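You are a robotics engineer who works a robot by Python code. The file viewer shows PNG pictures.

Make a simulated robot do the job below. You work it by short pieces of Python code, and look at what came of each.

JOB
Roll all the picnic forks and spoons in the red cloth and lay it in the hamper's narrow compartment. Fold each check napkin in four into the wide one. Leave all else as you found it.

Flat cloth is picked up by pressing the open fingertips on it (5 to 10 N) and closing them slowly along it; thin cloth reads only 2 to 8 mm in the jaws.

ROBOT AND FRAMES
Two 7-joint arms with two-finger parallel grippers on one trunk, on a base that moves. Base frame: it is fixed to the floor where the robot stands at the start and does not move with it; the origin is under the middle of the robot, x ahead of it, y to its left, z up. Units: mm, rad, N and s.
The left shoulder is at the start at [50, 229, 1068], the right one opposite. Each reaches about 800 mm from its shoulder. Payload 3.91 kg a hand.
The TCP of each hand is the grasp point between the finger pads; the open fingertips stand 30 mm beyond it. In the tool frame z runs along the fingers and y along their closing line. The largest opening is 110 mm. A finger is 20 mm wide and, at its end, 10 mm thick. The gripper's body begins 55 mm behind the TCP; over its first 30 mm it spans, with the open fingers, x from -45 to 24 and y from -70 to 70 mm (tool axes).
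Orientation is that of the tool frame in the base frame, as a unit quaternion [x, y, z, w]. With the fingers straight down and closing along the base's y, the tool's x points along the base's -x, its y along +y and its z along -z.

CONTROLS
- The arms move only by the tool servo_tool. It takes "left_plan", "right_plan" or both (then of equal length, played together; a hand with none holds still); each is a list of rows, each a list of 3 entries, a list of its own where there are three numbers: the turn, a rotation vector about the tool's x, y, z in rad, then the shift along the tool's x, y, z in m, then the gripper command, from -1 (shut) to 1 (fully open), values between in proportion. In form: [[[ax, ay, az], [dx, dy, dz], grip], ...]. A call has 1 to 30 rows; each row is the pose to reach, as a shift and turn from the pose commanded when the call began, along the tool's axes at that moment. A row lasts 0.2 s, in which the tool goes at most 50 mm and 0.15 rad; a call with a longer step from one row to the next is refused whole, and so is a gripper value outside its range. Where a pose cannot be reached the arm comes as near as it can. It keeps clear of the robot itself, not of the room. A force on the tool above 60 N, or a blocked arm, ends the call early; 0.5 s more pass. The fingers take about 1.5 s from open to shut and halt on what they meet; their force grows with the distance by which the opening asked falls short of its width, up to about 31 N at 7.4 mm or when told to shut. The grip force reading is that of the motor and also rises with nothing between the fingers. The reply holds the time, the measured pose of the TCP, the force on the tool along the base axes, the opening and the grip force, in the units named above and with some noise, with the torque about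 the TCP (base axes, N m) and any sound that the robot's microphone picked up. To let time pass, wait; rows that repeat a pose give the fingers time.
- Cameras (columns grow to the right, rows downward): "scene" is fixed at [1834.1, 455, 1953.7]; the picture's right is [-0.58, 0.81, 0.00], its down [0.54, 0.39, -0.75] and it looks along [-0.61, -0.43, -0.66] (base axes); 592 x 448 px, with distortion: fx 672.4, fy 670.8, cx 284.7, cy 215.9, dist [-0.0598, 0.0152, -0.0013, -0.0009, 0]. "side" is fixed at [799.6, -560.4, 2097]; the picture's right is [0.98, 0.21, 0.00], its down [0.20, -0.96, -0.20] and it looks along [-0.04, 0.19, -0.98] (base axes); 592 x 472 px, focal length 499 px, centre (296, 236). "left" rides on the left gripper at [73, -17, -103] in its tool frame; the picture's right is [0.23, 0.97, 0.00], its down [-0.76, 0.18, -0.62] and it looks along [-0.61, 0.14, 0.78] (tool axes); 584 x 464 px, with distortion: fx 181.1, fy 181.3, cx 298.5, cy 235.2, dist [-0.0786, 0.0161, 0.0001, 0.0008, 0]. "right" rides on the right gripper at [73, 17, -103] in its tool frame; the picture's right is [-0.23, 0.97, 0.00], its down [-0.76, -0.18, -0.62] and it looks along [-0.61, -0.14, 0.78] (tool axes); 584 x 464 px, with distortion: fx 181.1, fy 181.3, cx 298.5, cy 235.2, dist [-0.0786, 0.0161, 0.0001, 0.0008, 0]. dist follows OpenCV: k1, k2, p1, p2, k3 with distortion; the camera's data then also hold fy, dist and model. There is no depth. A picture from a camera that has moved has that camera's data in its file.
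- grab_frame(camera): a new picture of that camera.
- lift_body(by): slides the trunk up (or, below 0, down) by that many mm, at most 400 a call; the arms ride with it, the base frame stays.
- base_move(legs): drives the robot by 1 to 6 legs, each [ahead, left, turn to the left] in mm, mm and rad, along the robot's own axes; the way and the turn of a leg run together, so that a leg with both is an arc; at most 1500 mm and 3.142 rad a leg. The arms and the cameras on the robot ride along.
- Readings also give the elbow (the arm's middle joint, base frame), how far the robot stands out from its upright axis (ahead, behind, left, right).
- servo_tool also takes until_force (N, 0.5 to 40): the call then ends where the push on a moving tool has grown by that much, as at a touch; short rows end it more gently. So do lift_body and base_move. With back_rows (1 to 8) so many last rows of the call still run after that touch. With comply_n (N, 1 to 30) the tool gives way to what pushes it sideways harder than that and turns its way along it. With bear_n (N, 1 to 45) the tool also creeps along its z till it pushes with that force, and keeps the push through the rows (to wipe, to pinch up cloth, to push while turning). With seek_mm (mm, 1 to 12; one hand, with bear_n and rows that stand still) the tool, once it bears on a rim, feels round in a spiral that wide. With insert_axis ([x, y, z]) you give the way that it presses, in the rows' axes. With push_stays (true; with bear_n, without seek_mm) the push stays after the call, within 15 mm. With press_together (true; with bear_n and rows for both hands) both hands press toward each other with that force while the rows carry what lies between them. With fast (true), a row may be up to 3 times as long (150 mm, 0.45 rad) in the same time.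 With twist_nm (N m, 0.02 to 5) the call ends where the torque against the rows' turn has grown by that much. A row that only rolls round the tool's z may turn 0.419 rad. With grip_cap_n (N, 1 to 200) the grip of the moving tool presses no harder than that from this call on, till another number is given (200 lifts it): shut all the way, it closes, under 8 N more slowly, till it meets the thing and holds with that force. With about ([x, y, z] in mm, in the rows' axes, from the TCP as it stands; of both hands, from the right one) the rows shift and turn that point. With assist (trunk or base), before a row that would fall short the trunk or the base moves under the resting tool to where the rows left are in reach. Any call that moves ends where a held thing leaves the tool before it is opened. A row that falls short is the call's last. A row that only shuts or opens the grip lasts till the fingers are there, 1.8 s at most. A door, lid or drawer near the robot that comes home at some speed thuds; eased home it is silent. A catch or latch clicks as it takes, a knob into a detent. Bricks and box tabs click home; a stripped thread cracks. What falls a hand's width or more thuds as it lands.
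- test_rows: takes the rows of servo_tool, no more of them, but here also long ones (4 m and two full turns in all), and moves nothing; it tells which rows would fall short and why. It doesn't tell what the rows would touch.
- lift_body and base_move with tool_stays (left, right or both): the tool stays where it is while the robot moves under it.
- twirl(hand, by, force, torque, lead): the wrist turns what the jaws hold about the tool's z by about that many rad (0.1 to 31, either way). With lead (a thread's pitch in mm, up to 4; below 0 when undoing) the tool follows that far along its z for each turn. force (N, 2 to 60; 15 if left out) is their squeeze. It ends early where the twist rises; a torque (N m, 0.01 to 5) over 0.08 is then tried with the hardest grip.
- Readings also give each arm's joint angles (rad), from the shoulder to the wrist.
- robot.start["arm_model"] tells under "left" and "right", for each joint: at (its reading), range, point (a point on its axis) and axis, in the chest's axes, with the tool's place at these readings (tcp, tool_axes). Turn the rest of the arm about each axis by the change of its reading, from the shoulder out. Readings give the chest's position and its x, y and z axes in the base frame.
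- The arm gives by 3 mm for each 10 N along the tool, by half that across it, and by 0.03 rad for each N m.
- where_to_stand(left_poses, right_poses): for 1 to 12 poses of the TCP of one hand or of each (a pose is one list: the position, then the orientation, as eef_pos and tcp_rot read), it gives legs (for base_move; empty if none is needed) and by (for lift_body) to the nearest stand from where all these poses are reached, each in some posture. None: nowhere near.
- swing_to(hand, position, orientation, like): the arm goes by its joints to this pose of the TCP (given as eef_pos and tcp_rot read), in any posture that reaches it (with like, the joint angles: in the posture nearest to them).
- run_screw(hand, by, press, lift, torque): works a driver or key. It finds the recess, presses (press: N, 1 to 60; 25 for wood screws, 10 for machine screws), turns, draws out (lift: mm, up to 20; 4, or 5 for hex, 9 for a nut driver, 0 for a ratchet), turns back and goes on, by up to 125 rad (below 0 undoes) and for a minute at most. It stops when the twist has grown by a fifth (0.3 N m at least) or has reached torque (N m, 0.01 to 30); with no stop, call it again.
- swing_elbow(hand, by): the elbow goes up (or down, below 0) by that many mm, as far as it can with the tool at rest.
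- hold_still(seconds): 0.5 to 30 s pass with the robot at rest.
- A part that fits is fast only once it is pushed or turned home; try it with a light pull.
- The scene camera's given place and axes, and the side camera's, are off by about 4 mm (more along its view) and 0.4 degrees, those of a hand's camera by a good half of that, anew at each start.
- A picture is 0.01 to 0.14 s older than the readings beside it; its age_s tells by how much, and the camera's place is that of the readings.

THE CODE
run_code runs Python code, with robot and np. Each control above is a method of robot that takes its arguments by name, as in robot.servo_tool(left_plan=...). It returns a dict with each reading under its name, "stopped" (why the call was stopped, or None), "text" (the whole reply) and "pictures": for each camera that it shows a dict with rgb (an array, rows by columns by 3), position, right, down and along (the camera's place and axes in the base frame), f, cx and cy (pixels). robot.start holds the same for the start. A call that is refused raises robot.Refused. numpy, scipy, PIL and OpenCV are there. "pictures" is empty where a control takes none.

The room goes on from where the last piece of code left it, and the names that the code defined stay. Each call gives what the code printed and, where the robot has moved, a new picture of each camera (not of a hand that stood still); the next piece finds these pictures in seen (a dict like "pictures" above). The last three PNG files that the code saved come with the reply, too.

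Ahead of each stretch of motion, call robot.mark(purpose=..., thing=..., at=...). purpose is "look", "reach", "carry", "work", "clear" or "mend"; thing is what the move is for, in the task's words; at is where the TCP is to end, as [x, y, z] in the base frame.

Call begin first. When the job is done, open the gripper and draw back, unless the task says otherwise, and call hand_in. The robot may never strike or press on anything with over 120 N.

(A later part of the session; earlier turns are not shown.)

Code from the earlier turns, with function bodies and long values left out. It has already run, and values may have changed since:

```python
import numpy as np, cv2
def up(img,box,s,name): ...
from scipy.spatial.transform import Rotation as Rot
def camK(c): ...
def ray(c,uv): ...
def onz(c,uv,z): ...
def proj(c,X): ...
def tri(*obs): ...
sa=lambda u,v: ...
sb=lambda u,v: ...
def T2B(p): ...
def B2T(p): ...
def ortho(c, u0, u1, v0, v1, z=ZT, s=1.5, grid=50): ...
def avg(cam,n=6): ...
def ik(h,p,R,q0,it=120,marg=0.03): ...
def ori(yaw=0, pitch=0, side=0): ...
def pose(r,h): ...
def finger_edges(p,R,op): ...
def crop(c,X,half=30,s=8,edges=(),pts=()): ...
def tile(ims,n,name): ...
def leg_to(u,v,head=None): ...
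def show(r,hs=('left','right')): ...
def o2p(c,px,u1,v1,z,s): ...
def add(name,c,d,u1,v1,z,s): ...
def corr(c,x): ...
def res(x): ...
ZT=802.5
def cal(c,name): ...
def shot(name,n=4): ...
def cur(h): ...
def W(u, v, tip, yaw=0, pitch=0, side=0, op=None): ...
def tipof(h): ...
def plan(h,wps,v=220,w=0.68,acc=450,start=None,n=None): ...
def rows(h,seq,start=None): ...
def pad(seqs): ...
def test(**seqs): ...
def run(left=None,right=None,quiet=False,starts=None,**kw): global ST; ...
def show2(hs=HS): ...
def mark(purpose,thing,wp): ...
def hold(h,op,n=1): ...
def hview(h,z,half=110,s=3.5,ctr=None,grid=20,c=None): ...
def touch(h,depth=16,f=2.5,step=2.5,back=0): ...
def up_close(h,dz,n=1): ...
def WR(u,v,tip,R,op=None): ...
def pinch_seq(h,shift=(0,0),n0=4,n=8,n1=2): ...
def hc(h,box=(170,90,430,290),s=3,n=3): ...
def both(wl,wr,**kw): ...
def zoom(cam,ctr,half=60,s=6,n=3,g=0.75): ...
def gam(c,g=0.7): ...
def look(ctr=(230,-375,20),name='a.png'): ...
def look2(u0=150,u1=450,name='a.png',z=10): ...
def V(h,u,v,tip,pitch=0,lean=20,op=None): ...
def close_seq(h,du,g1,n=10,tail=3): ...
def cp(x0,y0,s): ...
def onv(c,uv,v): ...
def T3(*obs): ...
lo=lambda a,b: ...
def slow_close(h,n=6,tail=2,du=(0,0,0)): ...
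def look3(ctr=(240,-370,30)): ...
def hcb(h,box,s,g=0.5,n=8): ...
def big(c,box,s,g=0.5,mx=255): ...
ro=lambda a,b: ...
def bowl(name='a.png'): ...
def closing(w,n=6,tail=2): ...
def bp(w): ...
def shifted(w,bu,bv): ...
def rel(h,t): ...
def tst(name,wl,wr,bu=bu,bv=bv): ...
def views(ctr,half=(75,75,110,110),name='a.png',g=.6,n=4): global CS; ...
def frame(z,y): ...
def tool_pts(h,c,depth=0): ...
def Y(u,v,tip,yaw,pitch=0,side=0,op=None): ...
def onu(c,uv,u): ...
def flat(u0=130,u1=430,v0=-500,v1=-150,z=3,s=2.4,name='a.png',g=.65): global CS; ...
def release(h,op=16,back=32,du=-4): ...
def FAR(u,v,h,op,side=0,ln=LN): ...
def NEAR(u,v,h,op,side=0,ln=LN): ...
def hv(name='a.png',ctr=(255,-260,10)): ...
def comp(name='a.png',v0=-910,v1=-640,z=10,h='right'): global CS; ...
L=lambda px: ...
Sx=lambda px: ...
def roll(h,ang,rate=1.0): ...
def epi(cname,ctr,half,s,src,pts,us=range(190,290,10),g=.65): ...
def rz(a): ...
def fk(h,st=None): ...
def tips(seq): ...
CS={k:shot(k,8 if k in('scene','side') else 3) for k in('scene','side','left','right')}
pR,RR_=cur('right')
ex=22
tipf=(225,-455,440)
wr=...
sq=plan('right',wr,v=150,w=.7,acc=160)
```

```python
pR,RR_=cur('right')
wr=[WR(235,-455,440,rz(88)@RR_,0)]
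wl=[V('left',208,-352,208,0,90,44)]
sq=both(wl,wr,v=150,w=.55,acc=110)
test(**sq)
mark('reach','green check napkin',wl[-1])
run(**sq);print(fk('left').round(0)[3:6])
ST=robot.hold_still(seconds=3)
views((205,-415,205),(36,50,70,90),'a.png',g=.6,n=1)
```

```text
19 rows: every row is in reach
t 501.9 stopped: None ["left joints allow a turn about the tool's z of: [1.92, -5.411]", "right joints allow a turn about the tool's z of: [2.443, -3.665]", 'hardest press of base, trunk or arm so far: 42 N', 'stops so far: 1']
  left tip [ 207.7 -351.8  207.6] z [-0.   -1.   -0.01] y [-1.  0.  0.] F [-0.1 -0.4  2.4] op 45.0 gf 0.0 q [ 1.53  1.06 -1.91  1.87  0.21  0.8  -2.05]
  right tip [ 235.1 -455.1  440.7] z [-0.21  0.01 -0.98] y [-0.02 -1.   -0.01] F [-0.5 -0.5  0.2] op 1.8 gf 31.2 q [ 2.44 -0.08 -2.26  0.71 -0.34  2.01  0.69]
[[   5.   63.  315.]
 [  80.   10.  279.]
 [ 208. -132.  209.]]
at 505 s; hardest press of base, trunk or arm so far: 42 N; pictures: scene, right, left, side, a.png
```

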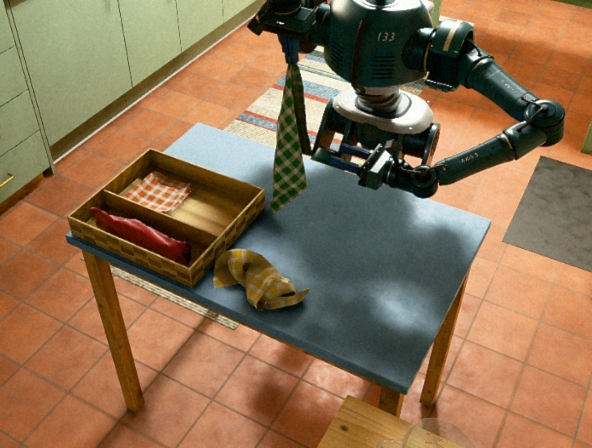

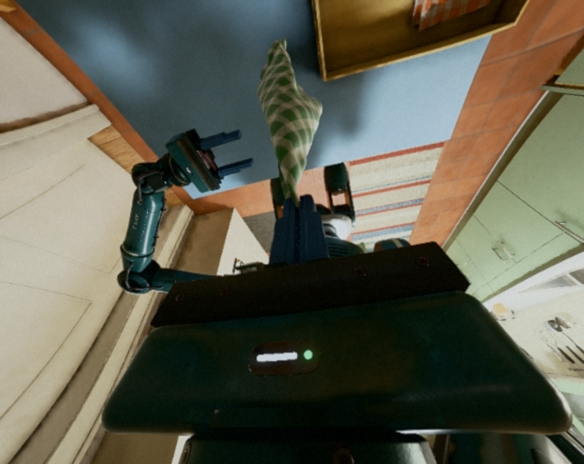

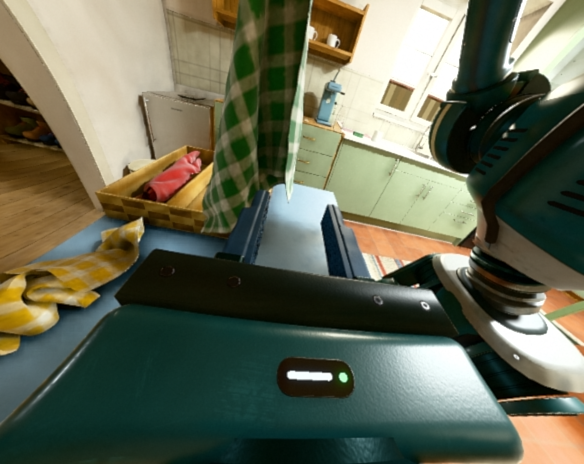

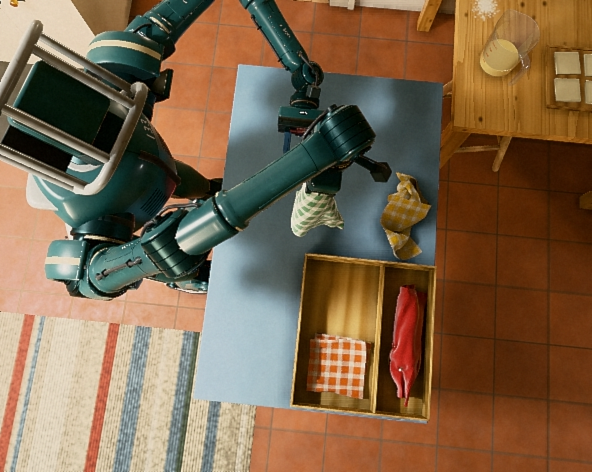

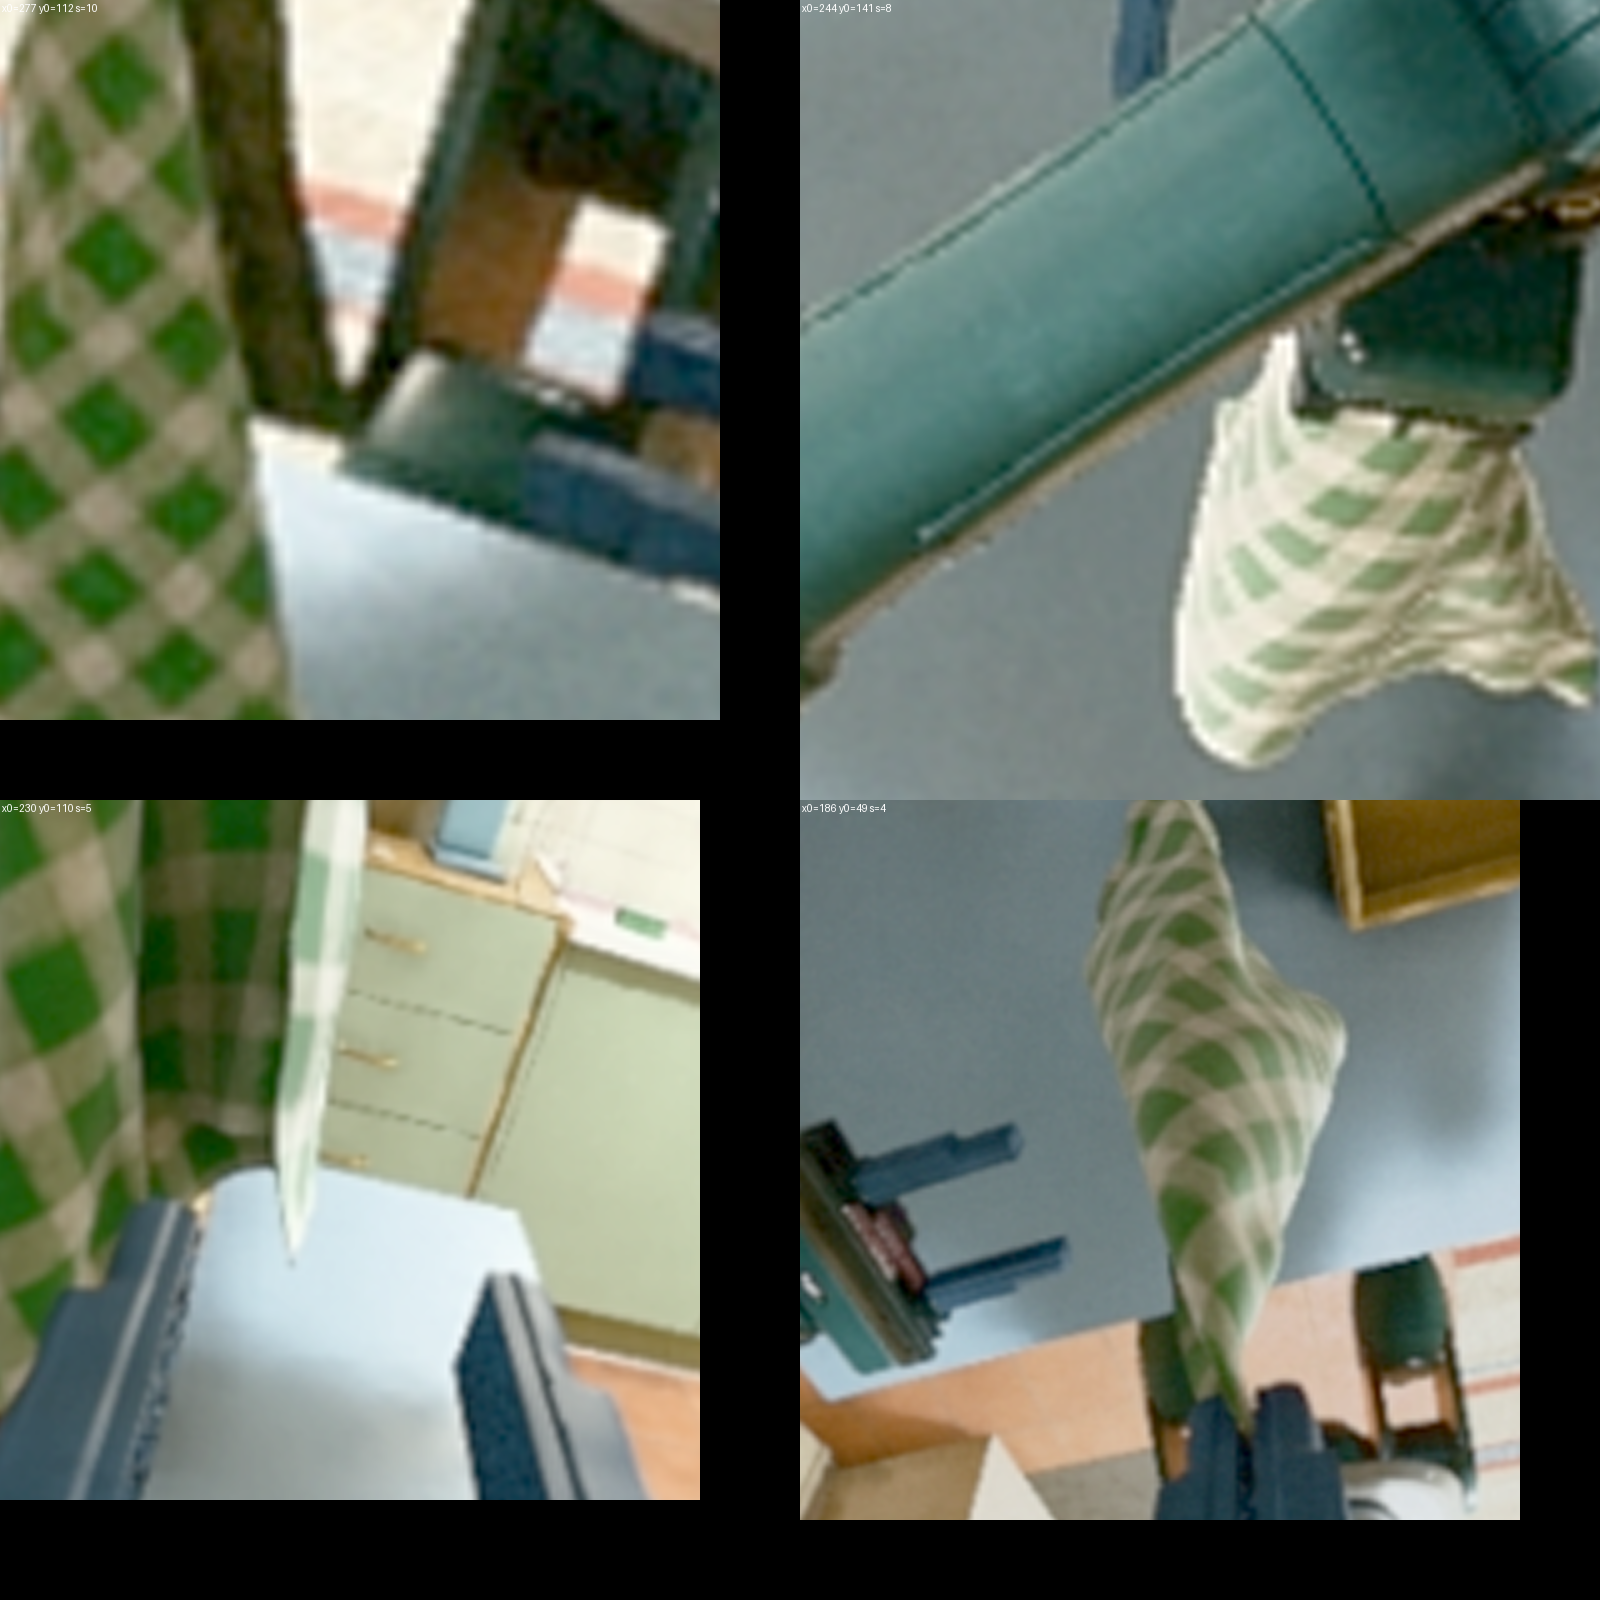

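```python
CS={k:shot(k,6 if k in('scene',) else 2) for k in('scene','left')}
pL,RL=cur('left')
fp=[T2B(pL+30*RL[:,2]+sx*10*RL[:,0]+sy*RL[:,1]) for sx in(-1,1) for sy in(-22.5,-32.5,22.5,32.5)]
tile([crop(gam(CS['scene'],.4),T2B([208,-385,ZT+205]),28,16,pts=fp),crop(gam(CS['left'],.7),T2B([208,-405,ZT+205]),56,8,pts=fp)],2,'a.png')
```

```text
at 505 s; hardest press of base, trunk or arm so far: 42 N; pictures: a.png
```

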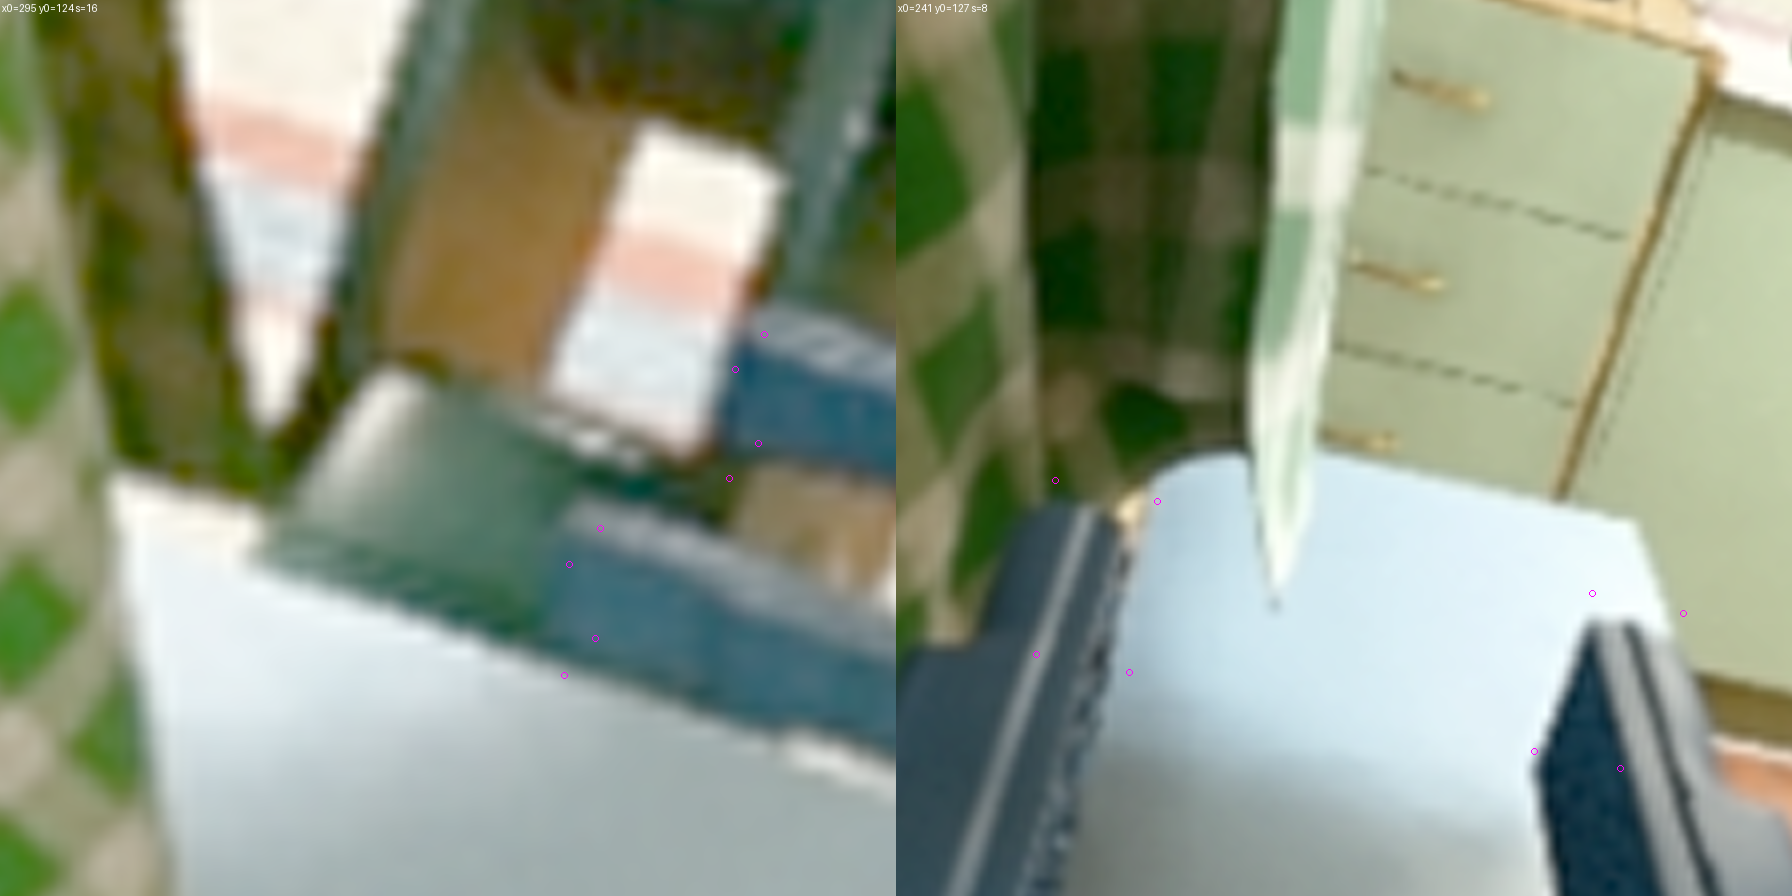

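```python
fa=cp(295,124,16);fb=cp(241,127,8)
Xc,e=T3((CS['scene'],fa(285+20,505+25)),(CS['left'],fb(1275-896,603)));print(Xc,e)
for pt in [(240,330),(205,170),(178,30)]:
    print(T3((CS['scene'],fa(pt[0]+20,pt[1]+25)),(CS['left'],fb(1252-896,{330:400,170:200,30:30}[pt[1]]))))
```

```text
[ 212.1 -407.9  181.5] [3.0, 3.0]
(array([ 219., -413.,  212.]), [6.5, 6.5])
(array([ 222.5, -418.6,  238.1]), [8.8, 8.8])
(array([ 224.7, -423.6,  259.2]), [11.6, 11.6])
at 505 s; hardest press of base, trunk or arm so far: 42 N; pictures: none, as the robot has not moved
```

```python
print(B2T(onv(CS['left'],fb(1275-896,603),-408))-[0,0,ZT], B2T(onv(CS['left'],fb(1252-896,400),-413))-[0,0,ZT])
wl=[V('left',214,-385,192,0,99,42),V('left',216,-427,196,0,102,38)]
sq=plan('left',wl,v=90,w=.5,acc=220);test(left=sq)
mark('reach','green check napkin',wl[-1])
run(left=sq);print(fk('left').round(0)[3:6])
views((214,-415,195),(28,50,60,90),'a.png',g=.5,n=1)
```

```text
[-329.82 -518.82 -624.03] [-321.53 -524.77 -596.59]
6 rows: every row is in reach
t 506.8 stopped: None ["left joints allow a turn about the tool's z of: [1.745, -5.76]", 'hardest press of base, trunk or arm so far: 42 N', 'stops so far: 1']
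  left tip [ 215.4 -427.2  196. ] z [-0.   -0.98  0.21] y [-1.  0.  0.] F [ 0.3 -0.   2.4] op 39.0 gf 0.1 q [ 1.26  0.83 -1.74  1.77  0.45  0.78 -2.35]
[[  51.   16.  256.]
 [ 114.  -49.  218.]
 [ 216. -212.  150.]]
at 507 s; hardest press of base, trunk or arm so far: 42 N; pictures: scene, left, side, a.png
```

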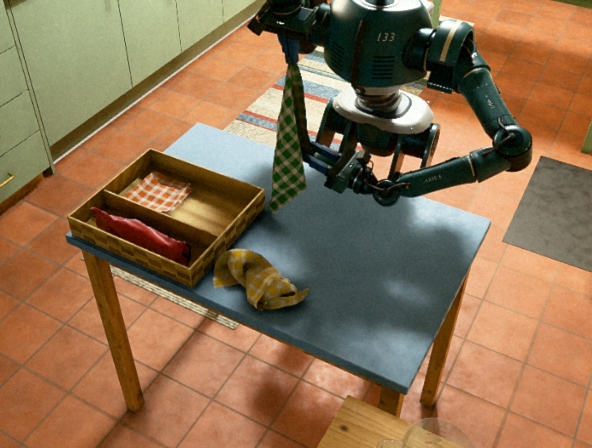

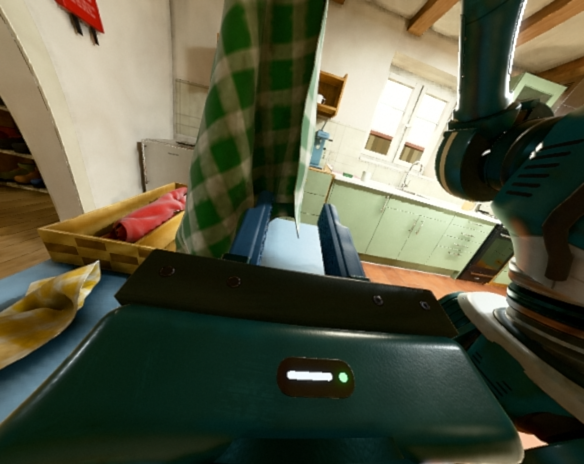

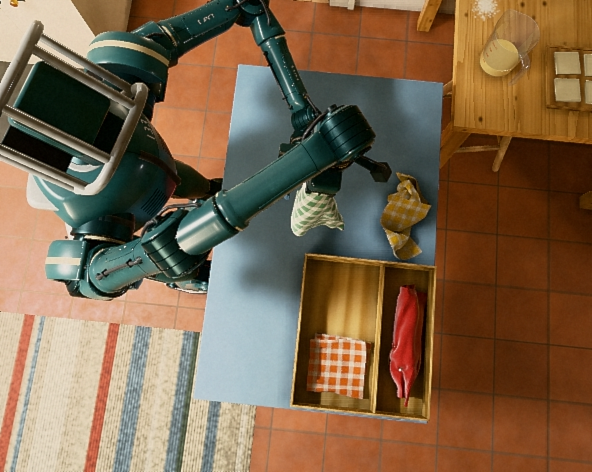

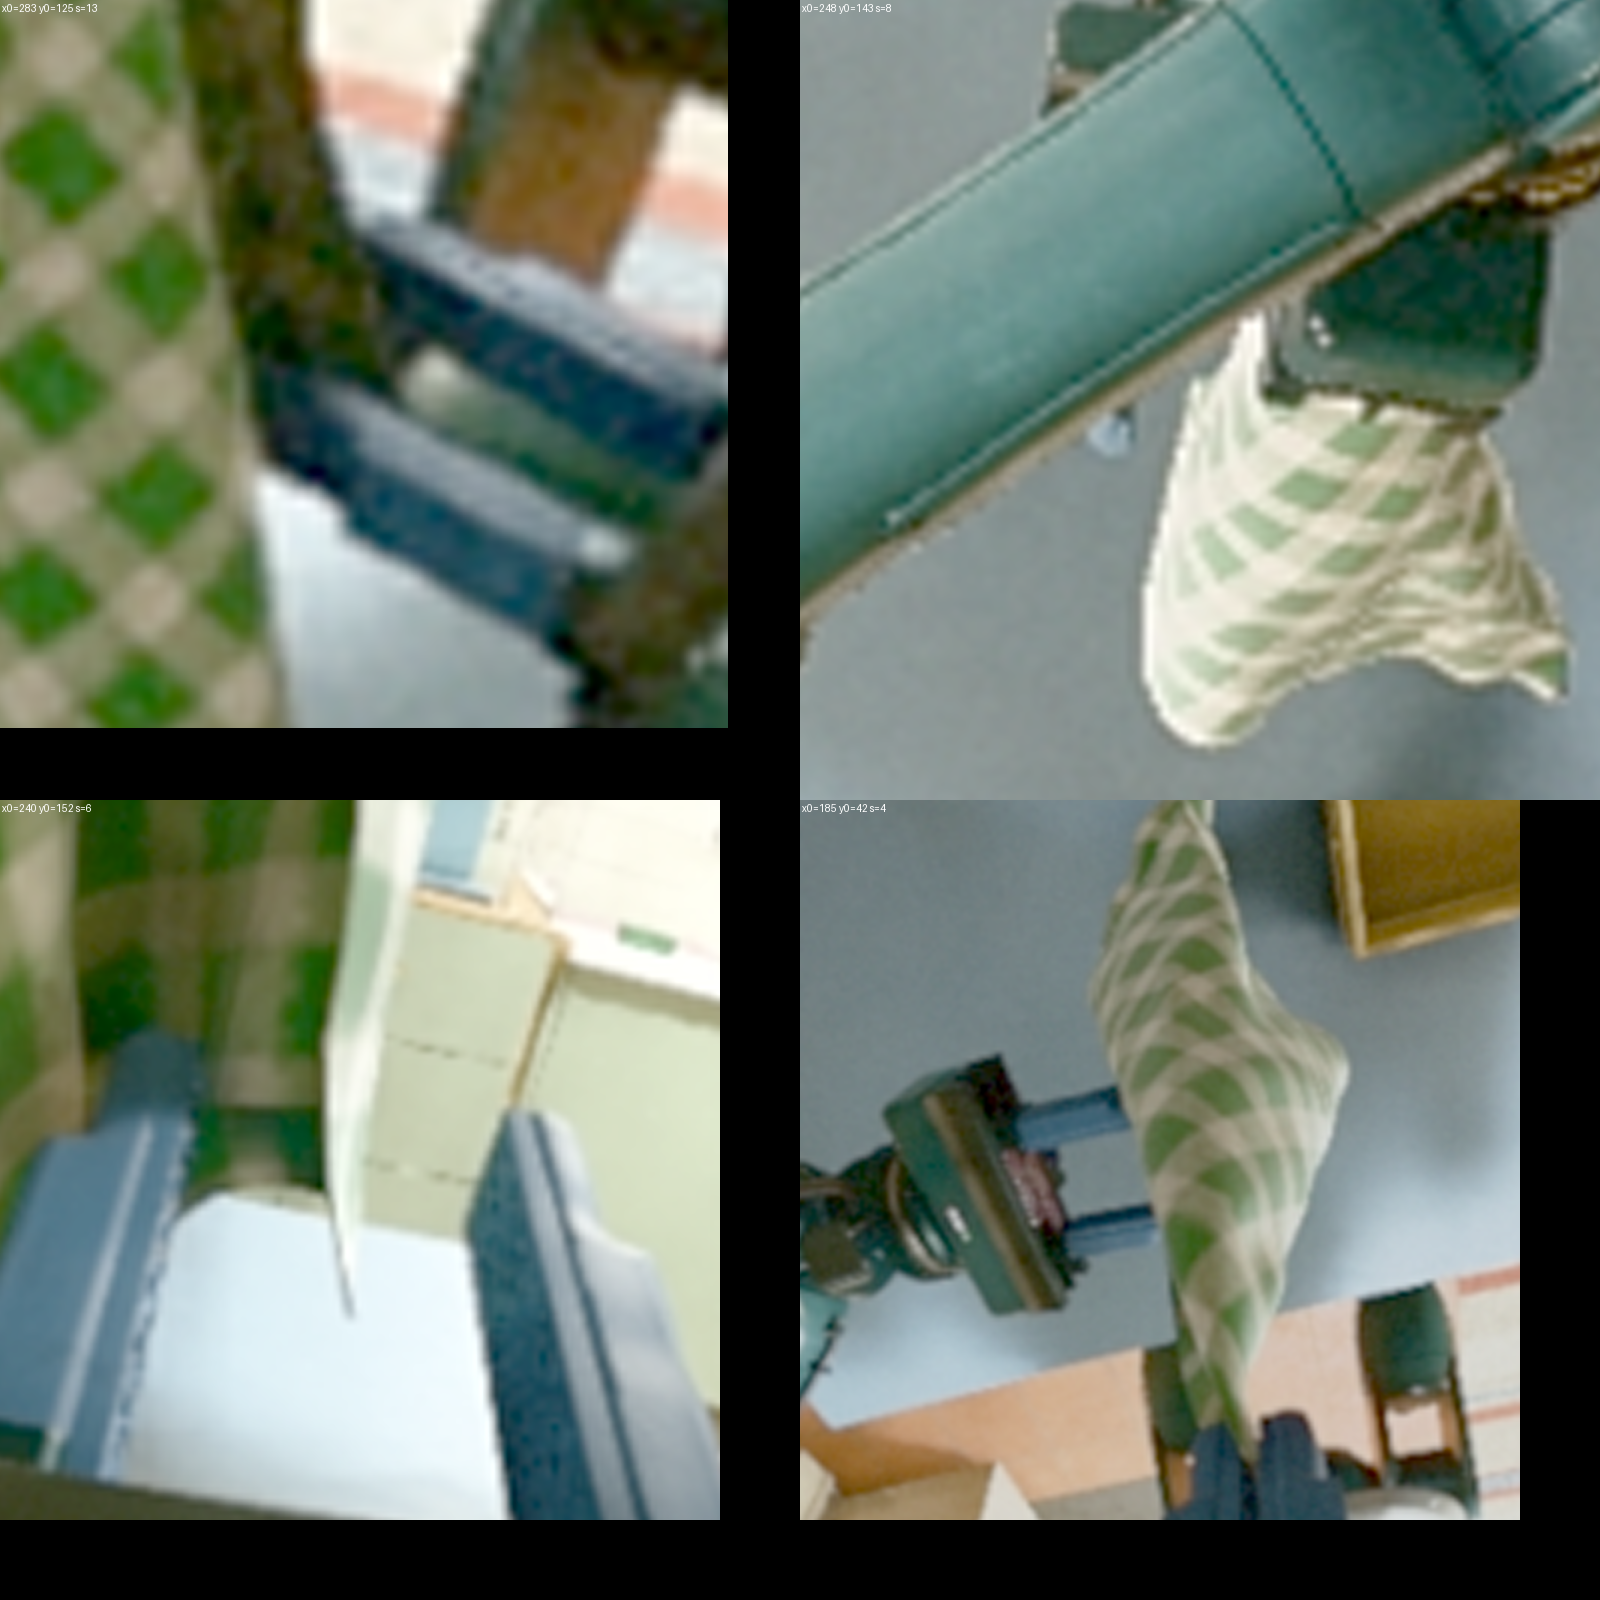

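```python
w=wl[-1]
mark('reach','green check napkin',w)
run(left=closing(w,4,3))
views((214,-415,195),(28,50,60,90),'a.png',g=.5,n=1)
```

```text
t 508.9 stopped: None ["left joints allow a turn about the tool's z of: [1.745, -5.76]", 'hardest press of base, trunk or arm so far: 42 N', 'stops so far: 1']
  left tip [ 216.5 -426.6  196.1] z [-0.   -0.98  0.21] y [-1.  0. -0.] F [ 0.2 -0.1  2.4] op 1.8 gf 31.1 q [ 1.28  0.83 -1.76  1.77  0.46  0.79 -2.37]
at 509 s; hardest press of base, trunk or arm so far: 42 N; pictures: scene, left, side, a.png
```

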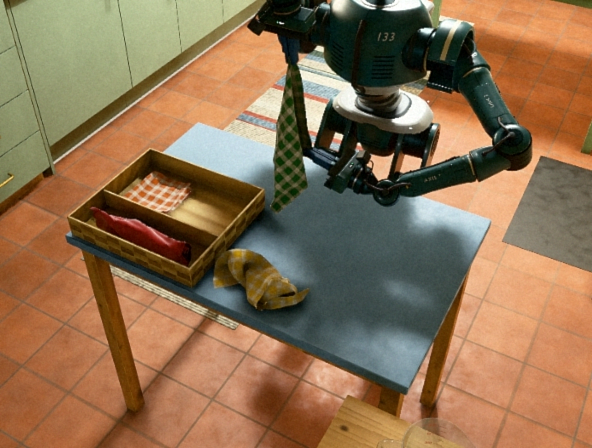

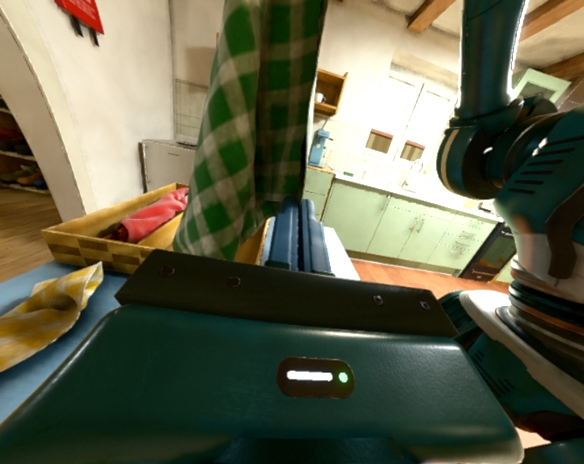

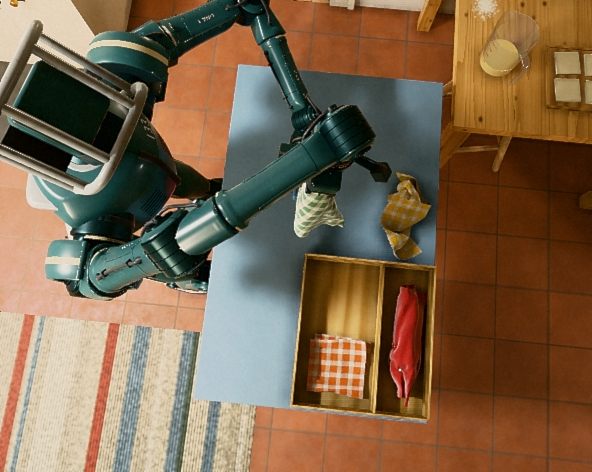

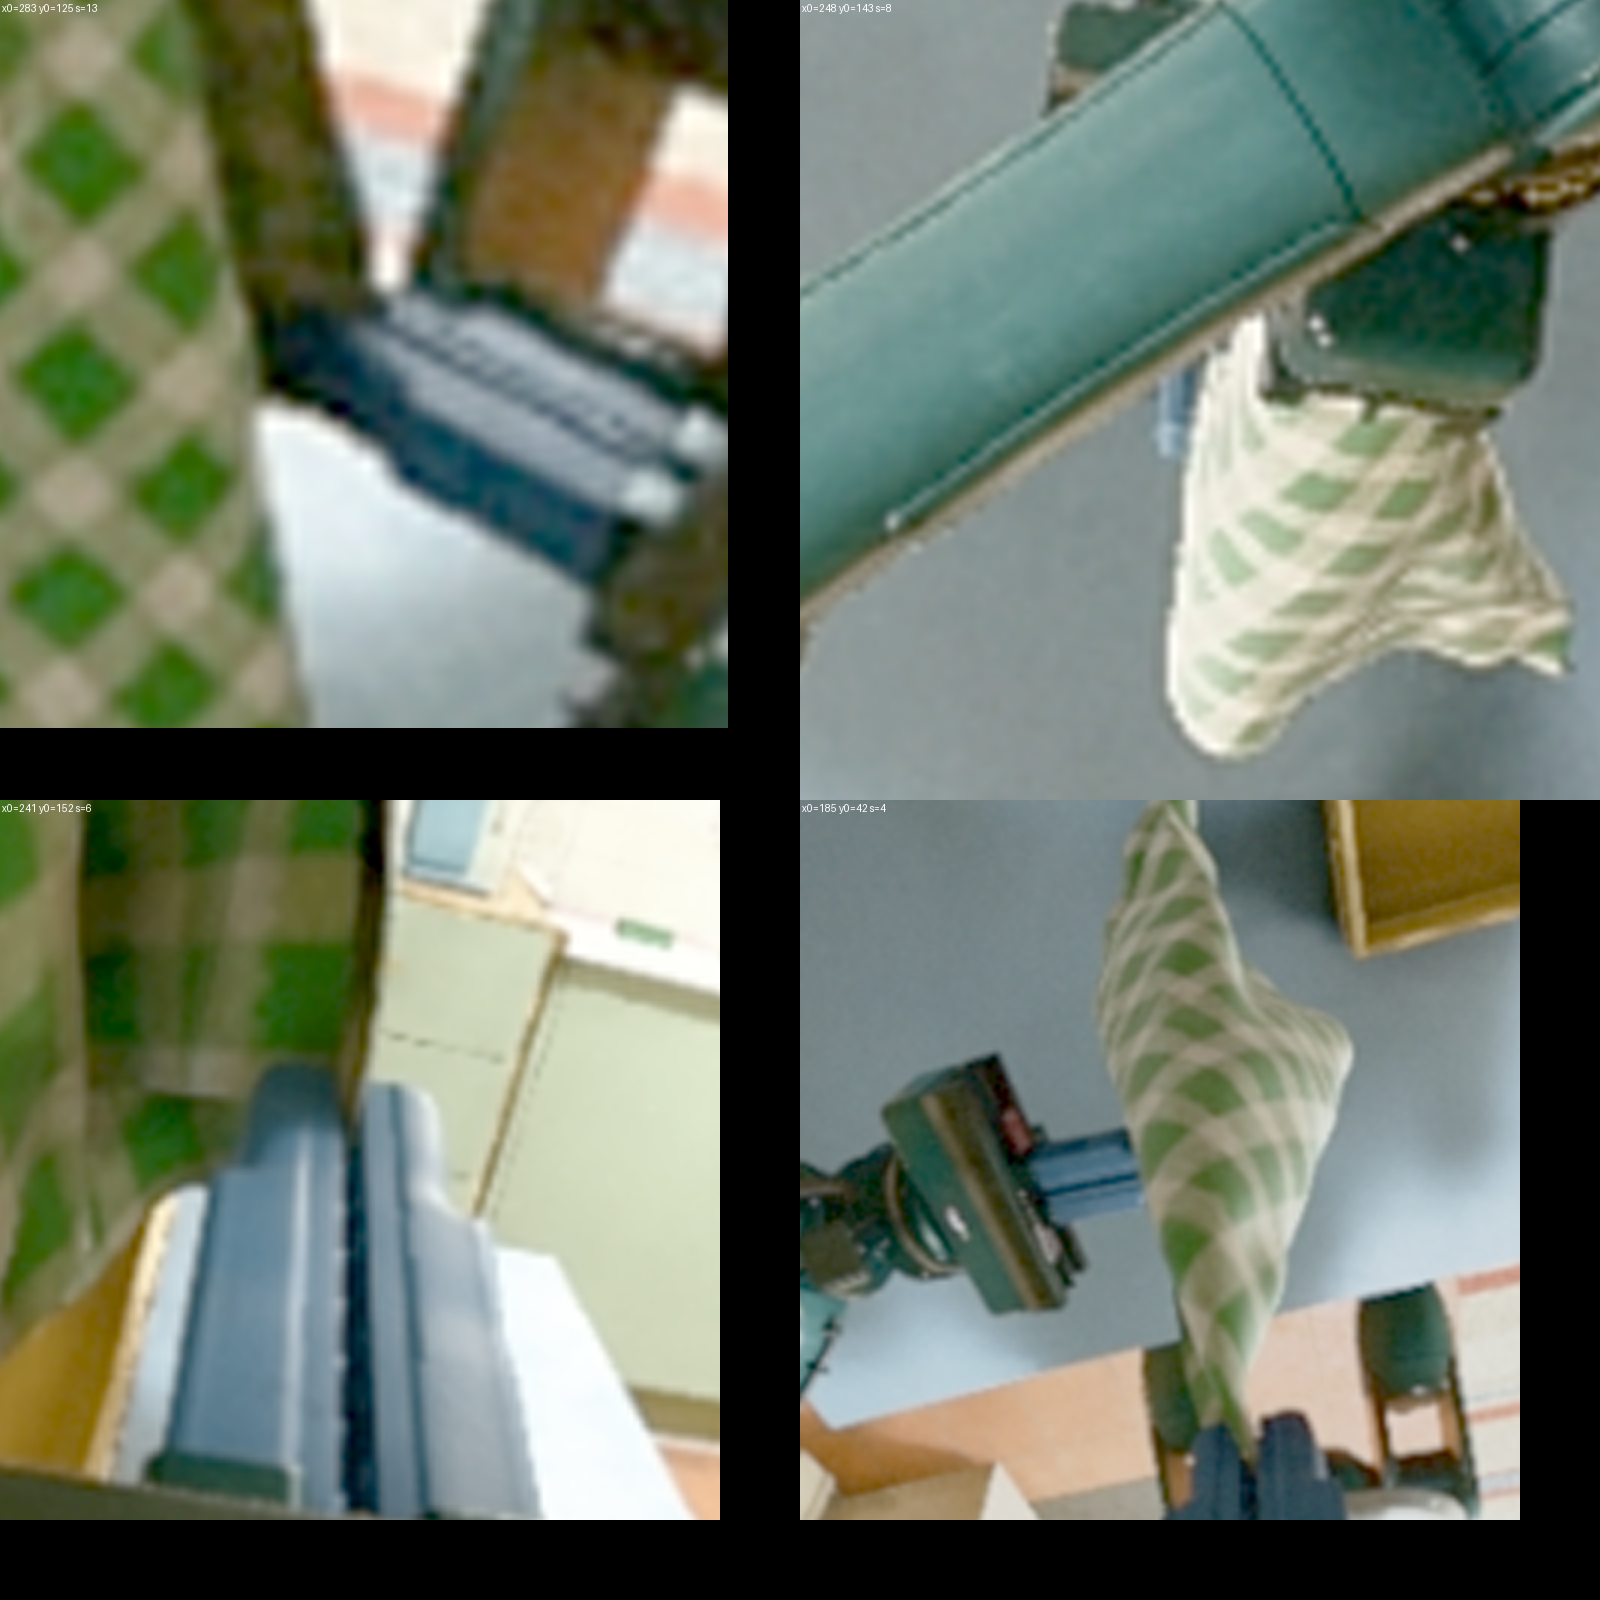

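```python
def RZ(u,v,h,lam,rho,op=0,pitch=0):
    l=np.radians(lam);r=np.radians(rho);z=np.array([0,np.sin(l),-np.cos(l)]);x=np.cos(r)*np.array([1.,0,0])+np.sin(r)*np.array([0,-np.cos(l),-np.sin(l)])
    R=Rot.from_euler('y',-pitch,degrees=True).as_matrix()@np.stack([x,np.cross(z,x),z],1);return WR(u,v,h,R,op)
wl=[V('left',210,-315,225,0,68,0),V('left',200,-235,280,0,38,0),V('left',192,-195,305,0,20,0)]
wr=[RZ(220,-462,395,22,20),RZ(202,-450,340,48,45),RZ(192,-433,310,68,65)]
sq=both(wl,wr,v=150,w=.6,acc=220)
tl,tr=tips(sq['left']),tips(sq['right']);print(np.linalg.norm(tl-tr,axis=1).round(0));print(np.c_[tl,tr].round(0)[::2])
test(**sq)
```

```text
[244. 238. 231. 224. 219. 215. 212. 210. 208. 209. 213. 219. 226. 232.
 236. 238.]
[[ 216. -421.  197.  234. -456.  437.]
 [ 215. -390.  202.  229. -460.  421.]
 [ 213. -350.  212.  222. -462.  400.]
 [ 210. -313.  226.  215. -460.  378.]
 [ 206. -278.  247.  207. -455.  357.]
 [ 202. -246.  272.  201. -449.  338.]
 [ 197. -217.  291.  196. -442.  322.]
 [ 193. -198.  303.  193. -434.  312.]]
16 rows: every row is in reach
at 509 s; hardest press of base, trunk or arm so far: 42 N; pictures: scene, side
```

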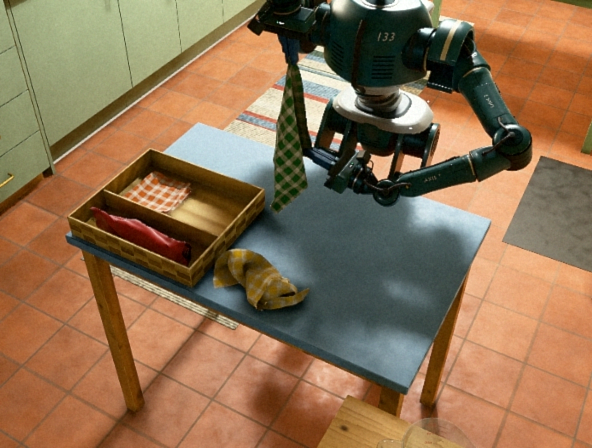

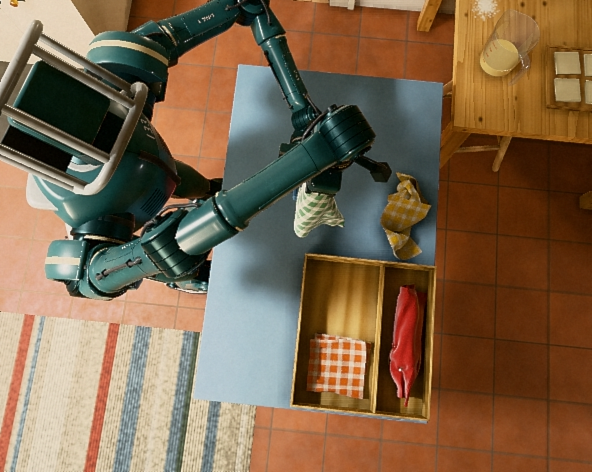

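```python
mark('work','green check napkin',wl[-1])
run(**sq);print(fk('right').round(0)[3:6],fk('left').round(0)[3:6])
ST=robot.hold_still(seconds=1)
views((192,-315,190),(80,90,130,130),'a.png',g=.6,n=1)
```

```text
t 512.6 stopped: None ["left joints allow a turn about the tool's z of: [2.269, -4.014]", "right joints allow a turn about the tool's z of: [2.094, -5.236]", 'hardest press of base, trunk or arm so far: 42 N', 'stops so far: 1']
  left tip [ 192.1 -195.6  305.8] z [-0.   -0.34 -0.94] y [-1.   -0.01  0.  ] F [ 0.3 -0.9  0.7] op 1.8 gf 30.6 q [ 2.48  1.02 -2.12  1.82 -0.82  1.49 -0.85]
  right tip [ 192.2 -432.2  309.6] z [ 0.    0.93 -0.38] y [-0.91 -0.16 -0.4 ] F [-0.1 -1.8  0.1] op 1.8 gf 30.8 q [ 2.18  0.85 -2.1   2.02 -0.08  0.55  1.39]
[[  22. -879.  445.]
 [  88. -807.  432.]
 [ 191. -636.  392.]] [[ -44.   56.  461.]
 [  38.    9.  484.]
 [ 192. -121.  513.]]
at 514 s; hardest press of base, trunk or arm so far: 42 N; pictures: scene, right, left, side, a.png
```

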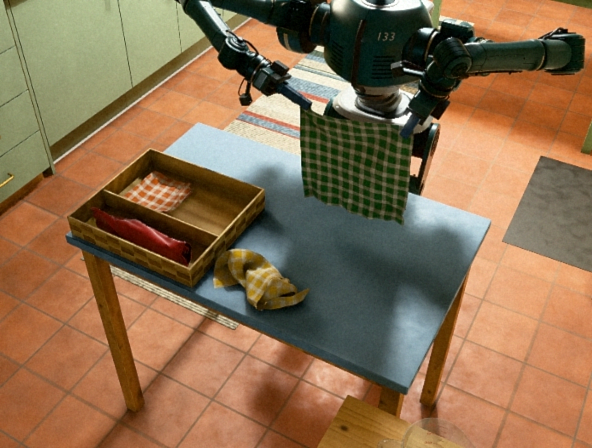

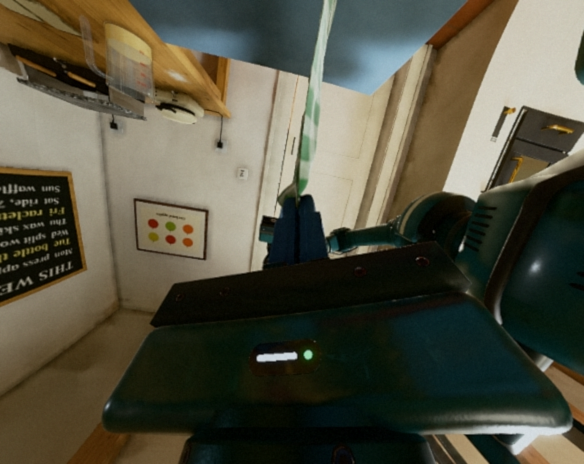

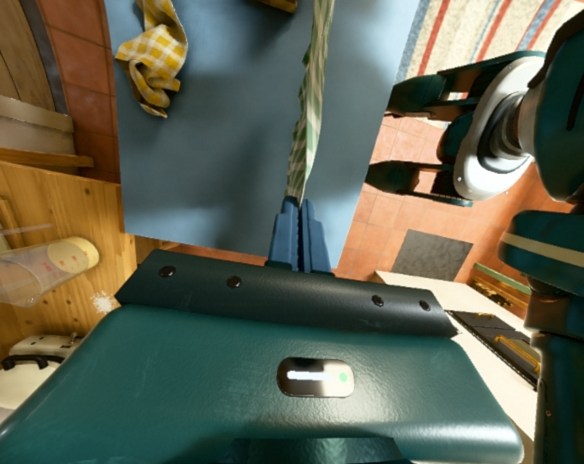

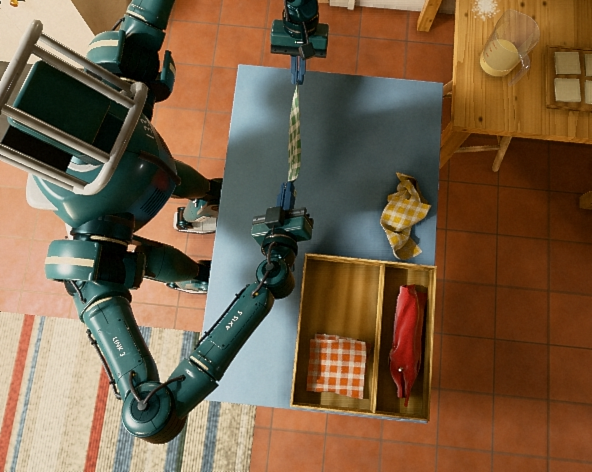

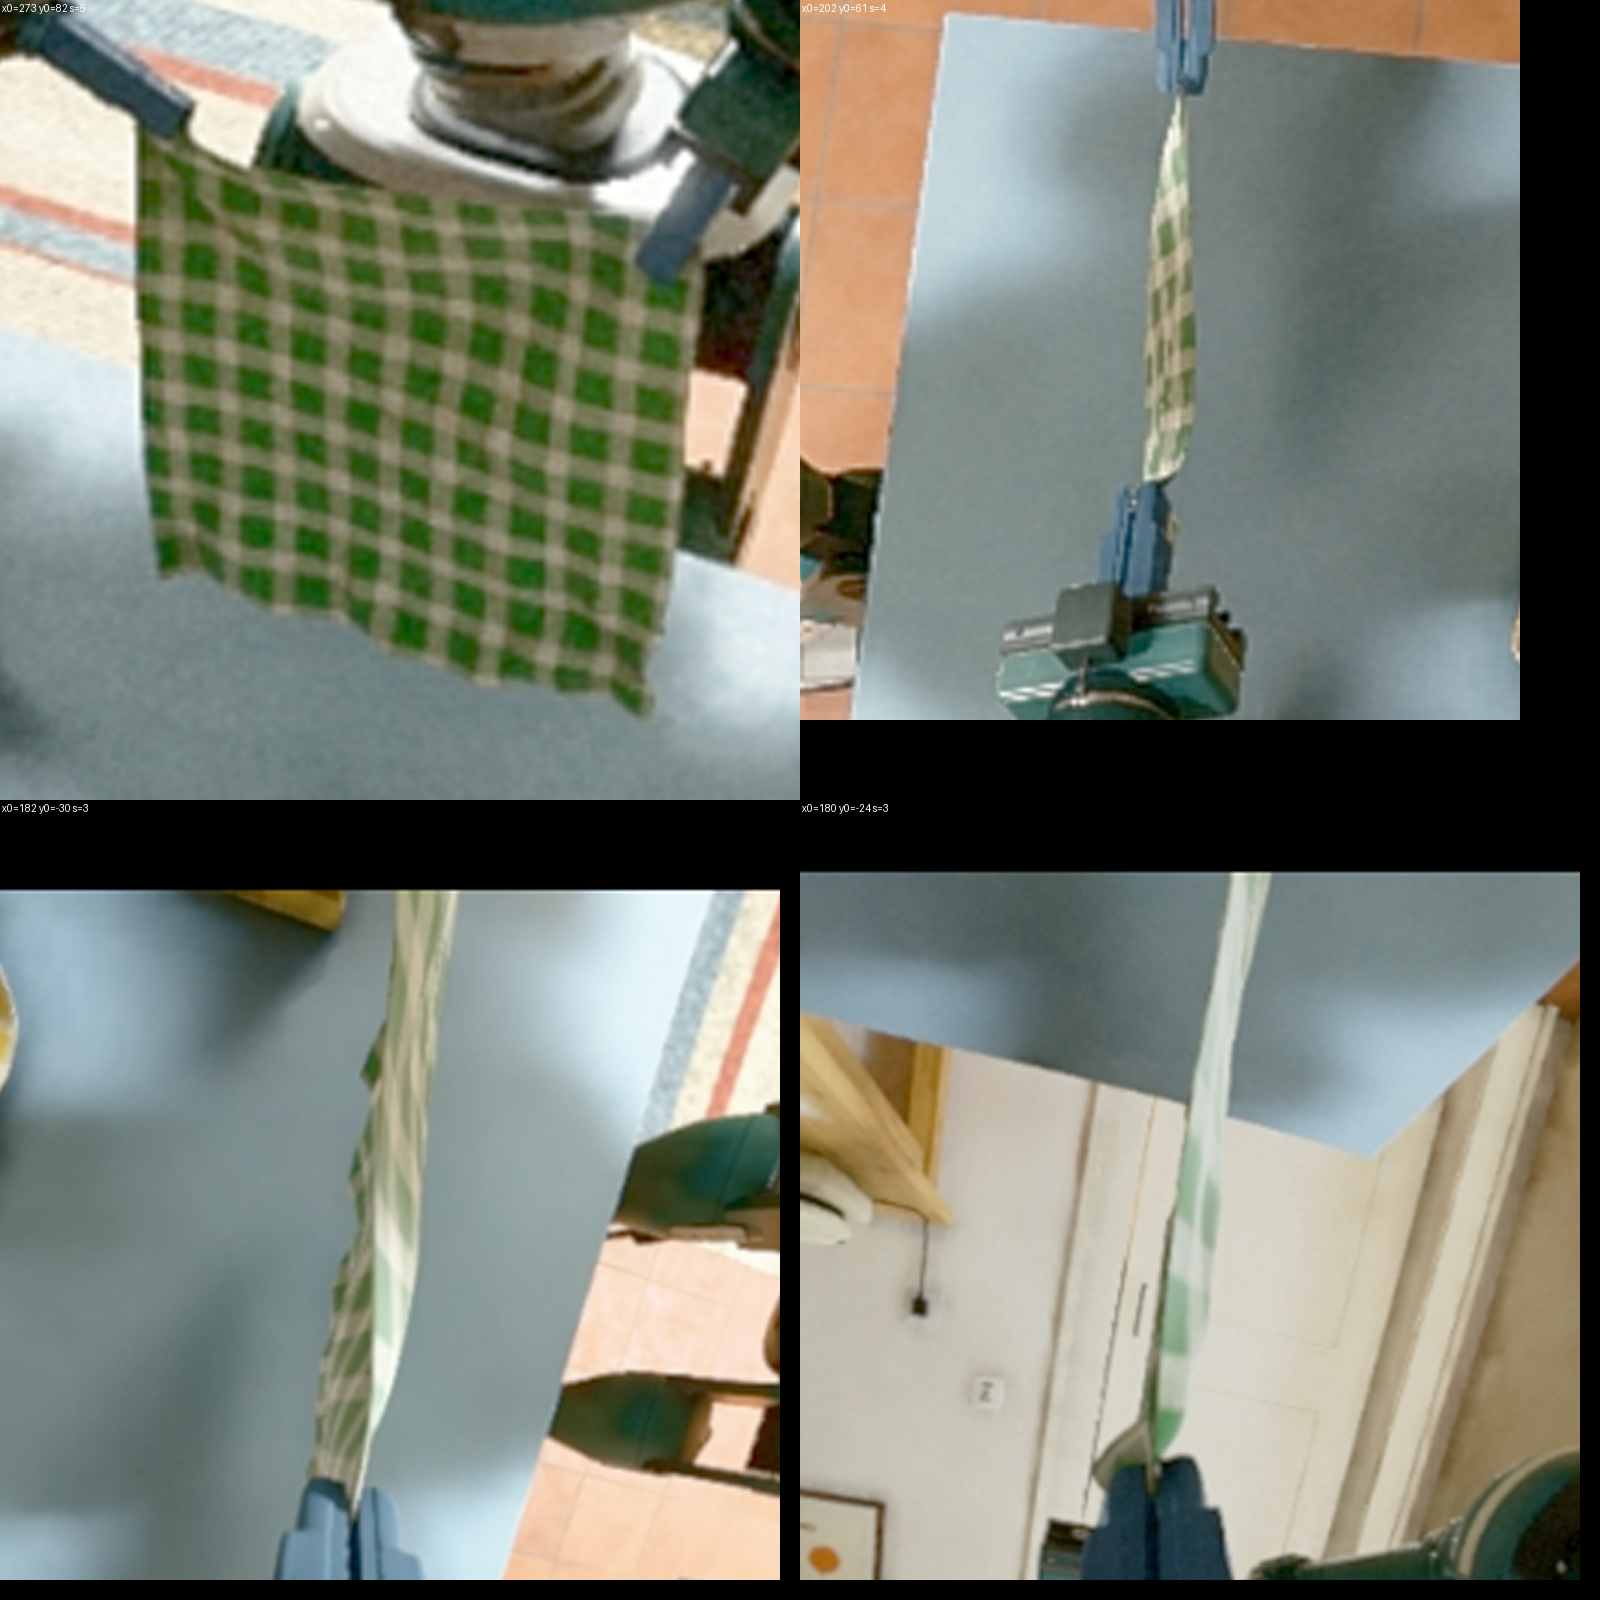

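```python
fa=cp(273,82,5)
for nm,pt in [('botR',(162,578)),('botL',(648,718)),('midR',(140,300)),('midL',(688,400)),('topmid',(400,195)),('botmid',(400,655)),('topR',(137,120)),('topL',(700,250)),('tipR',(182,122)),('tipL',(652,272))]:
    print(nm,np.round(onu(CS['scene'],fa(*pt),194),0))
```

```text
botR [ 194. -438.   32.]
botL [ 194. -172.   53.]
midR [ 194. -454.  202.]
midL [ 194. -177.  244.]
topmid [ 194. -323.  306.]
botmid [ 194. -303.   37.]
topR [ 194. -457.  303.]
topL [ 194. -181.  323.]
tipR [ 194. -434.  310.]
tipL [ 194. -201.  305.]
at 514 s; hardest press of base, trunk or arm so far: 42 N; pictures: none, as the robot has not moved
```

```python
path=[(174,268,0),(187,235,-3),(250,175,-8),(315,120,-8),(348,90,-3)]
wl=[V('left',u,-195,h,p,20,0) for u,h,p in path]
wr=[RZ(u,-434,h+13,lam,rho) for (u,h,p),lam,rho in zip(path,(68,68,64,60,56),(70,75,80,76,62))]
sq=both(wl,wr,v=110,w=.5,acc=160)
tl,tr=tips(sq['left']),tips(sq['right']);print(np.linalg.norm(tl-tr,axis=1).round(0));print(np.c_[tl,tr].round(0)[::2])
def camlow(seq):
    out=[]
    for p,R,g in seq:
        P=[p+R@np.array(q) for q in [(x,y,z) for x in(50,100) for y in(-10,45) for z in(-80,-130)]+[(x,y,z) for x in(-45,28) for y in(-75,75) for z in(-55,-110)]]
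        P=np.array(P)-[0,0,ZT];over=P[(P[:,0]>236)&(P[:,1]<-521)]
        out.append((round(P[:,2].min()),round(over[:,2].min()) if len(over) else None))
    return out
print(camlow(sq['right']))
test(**sq)
```

```text
[237. 238. 239. 239. 239. 239. 239. 239. 239. 239. 239. 239. 239. 239.
 239. 239.]
[[ 188. -196.  301.  187. -433.  305.]
 [ 174. -195.  270.  175. -434.  275.]
 [ 189. -195.  231.  195. -434.  237.]
 [ 218. -195.  201.  227. -434.  207.]
 [ 251. -195.  174.  260. -434.  179.]
 [ 283. -195.  147.  293. -434.  152.]
 [ 316. -195.  119.  324. -434.  125.]
 [ 343. -195.   95.  344. -434.  106.]]
[(245, 266), (234, 349), (215, 325), (196, 302), (180, 283), (167, 178), (156, 166), (145, 154), (133, 142), (122, 122), (110, 110), (98, 98), (88, 88), (80, 80), (76, 76), (74, 74)]
16 rows: every row is in reach
at 514 s; hardest press of base, trunk or arm so far: 42 N; pictures: scene, side
```

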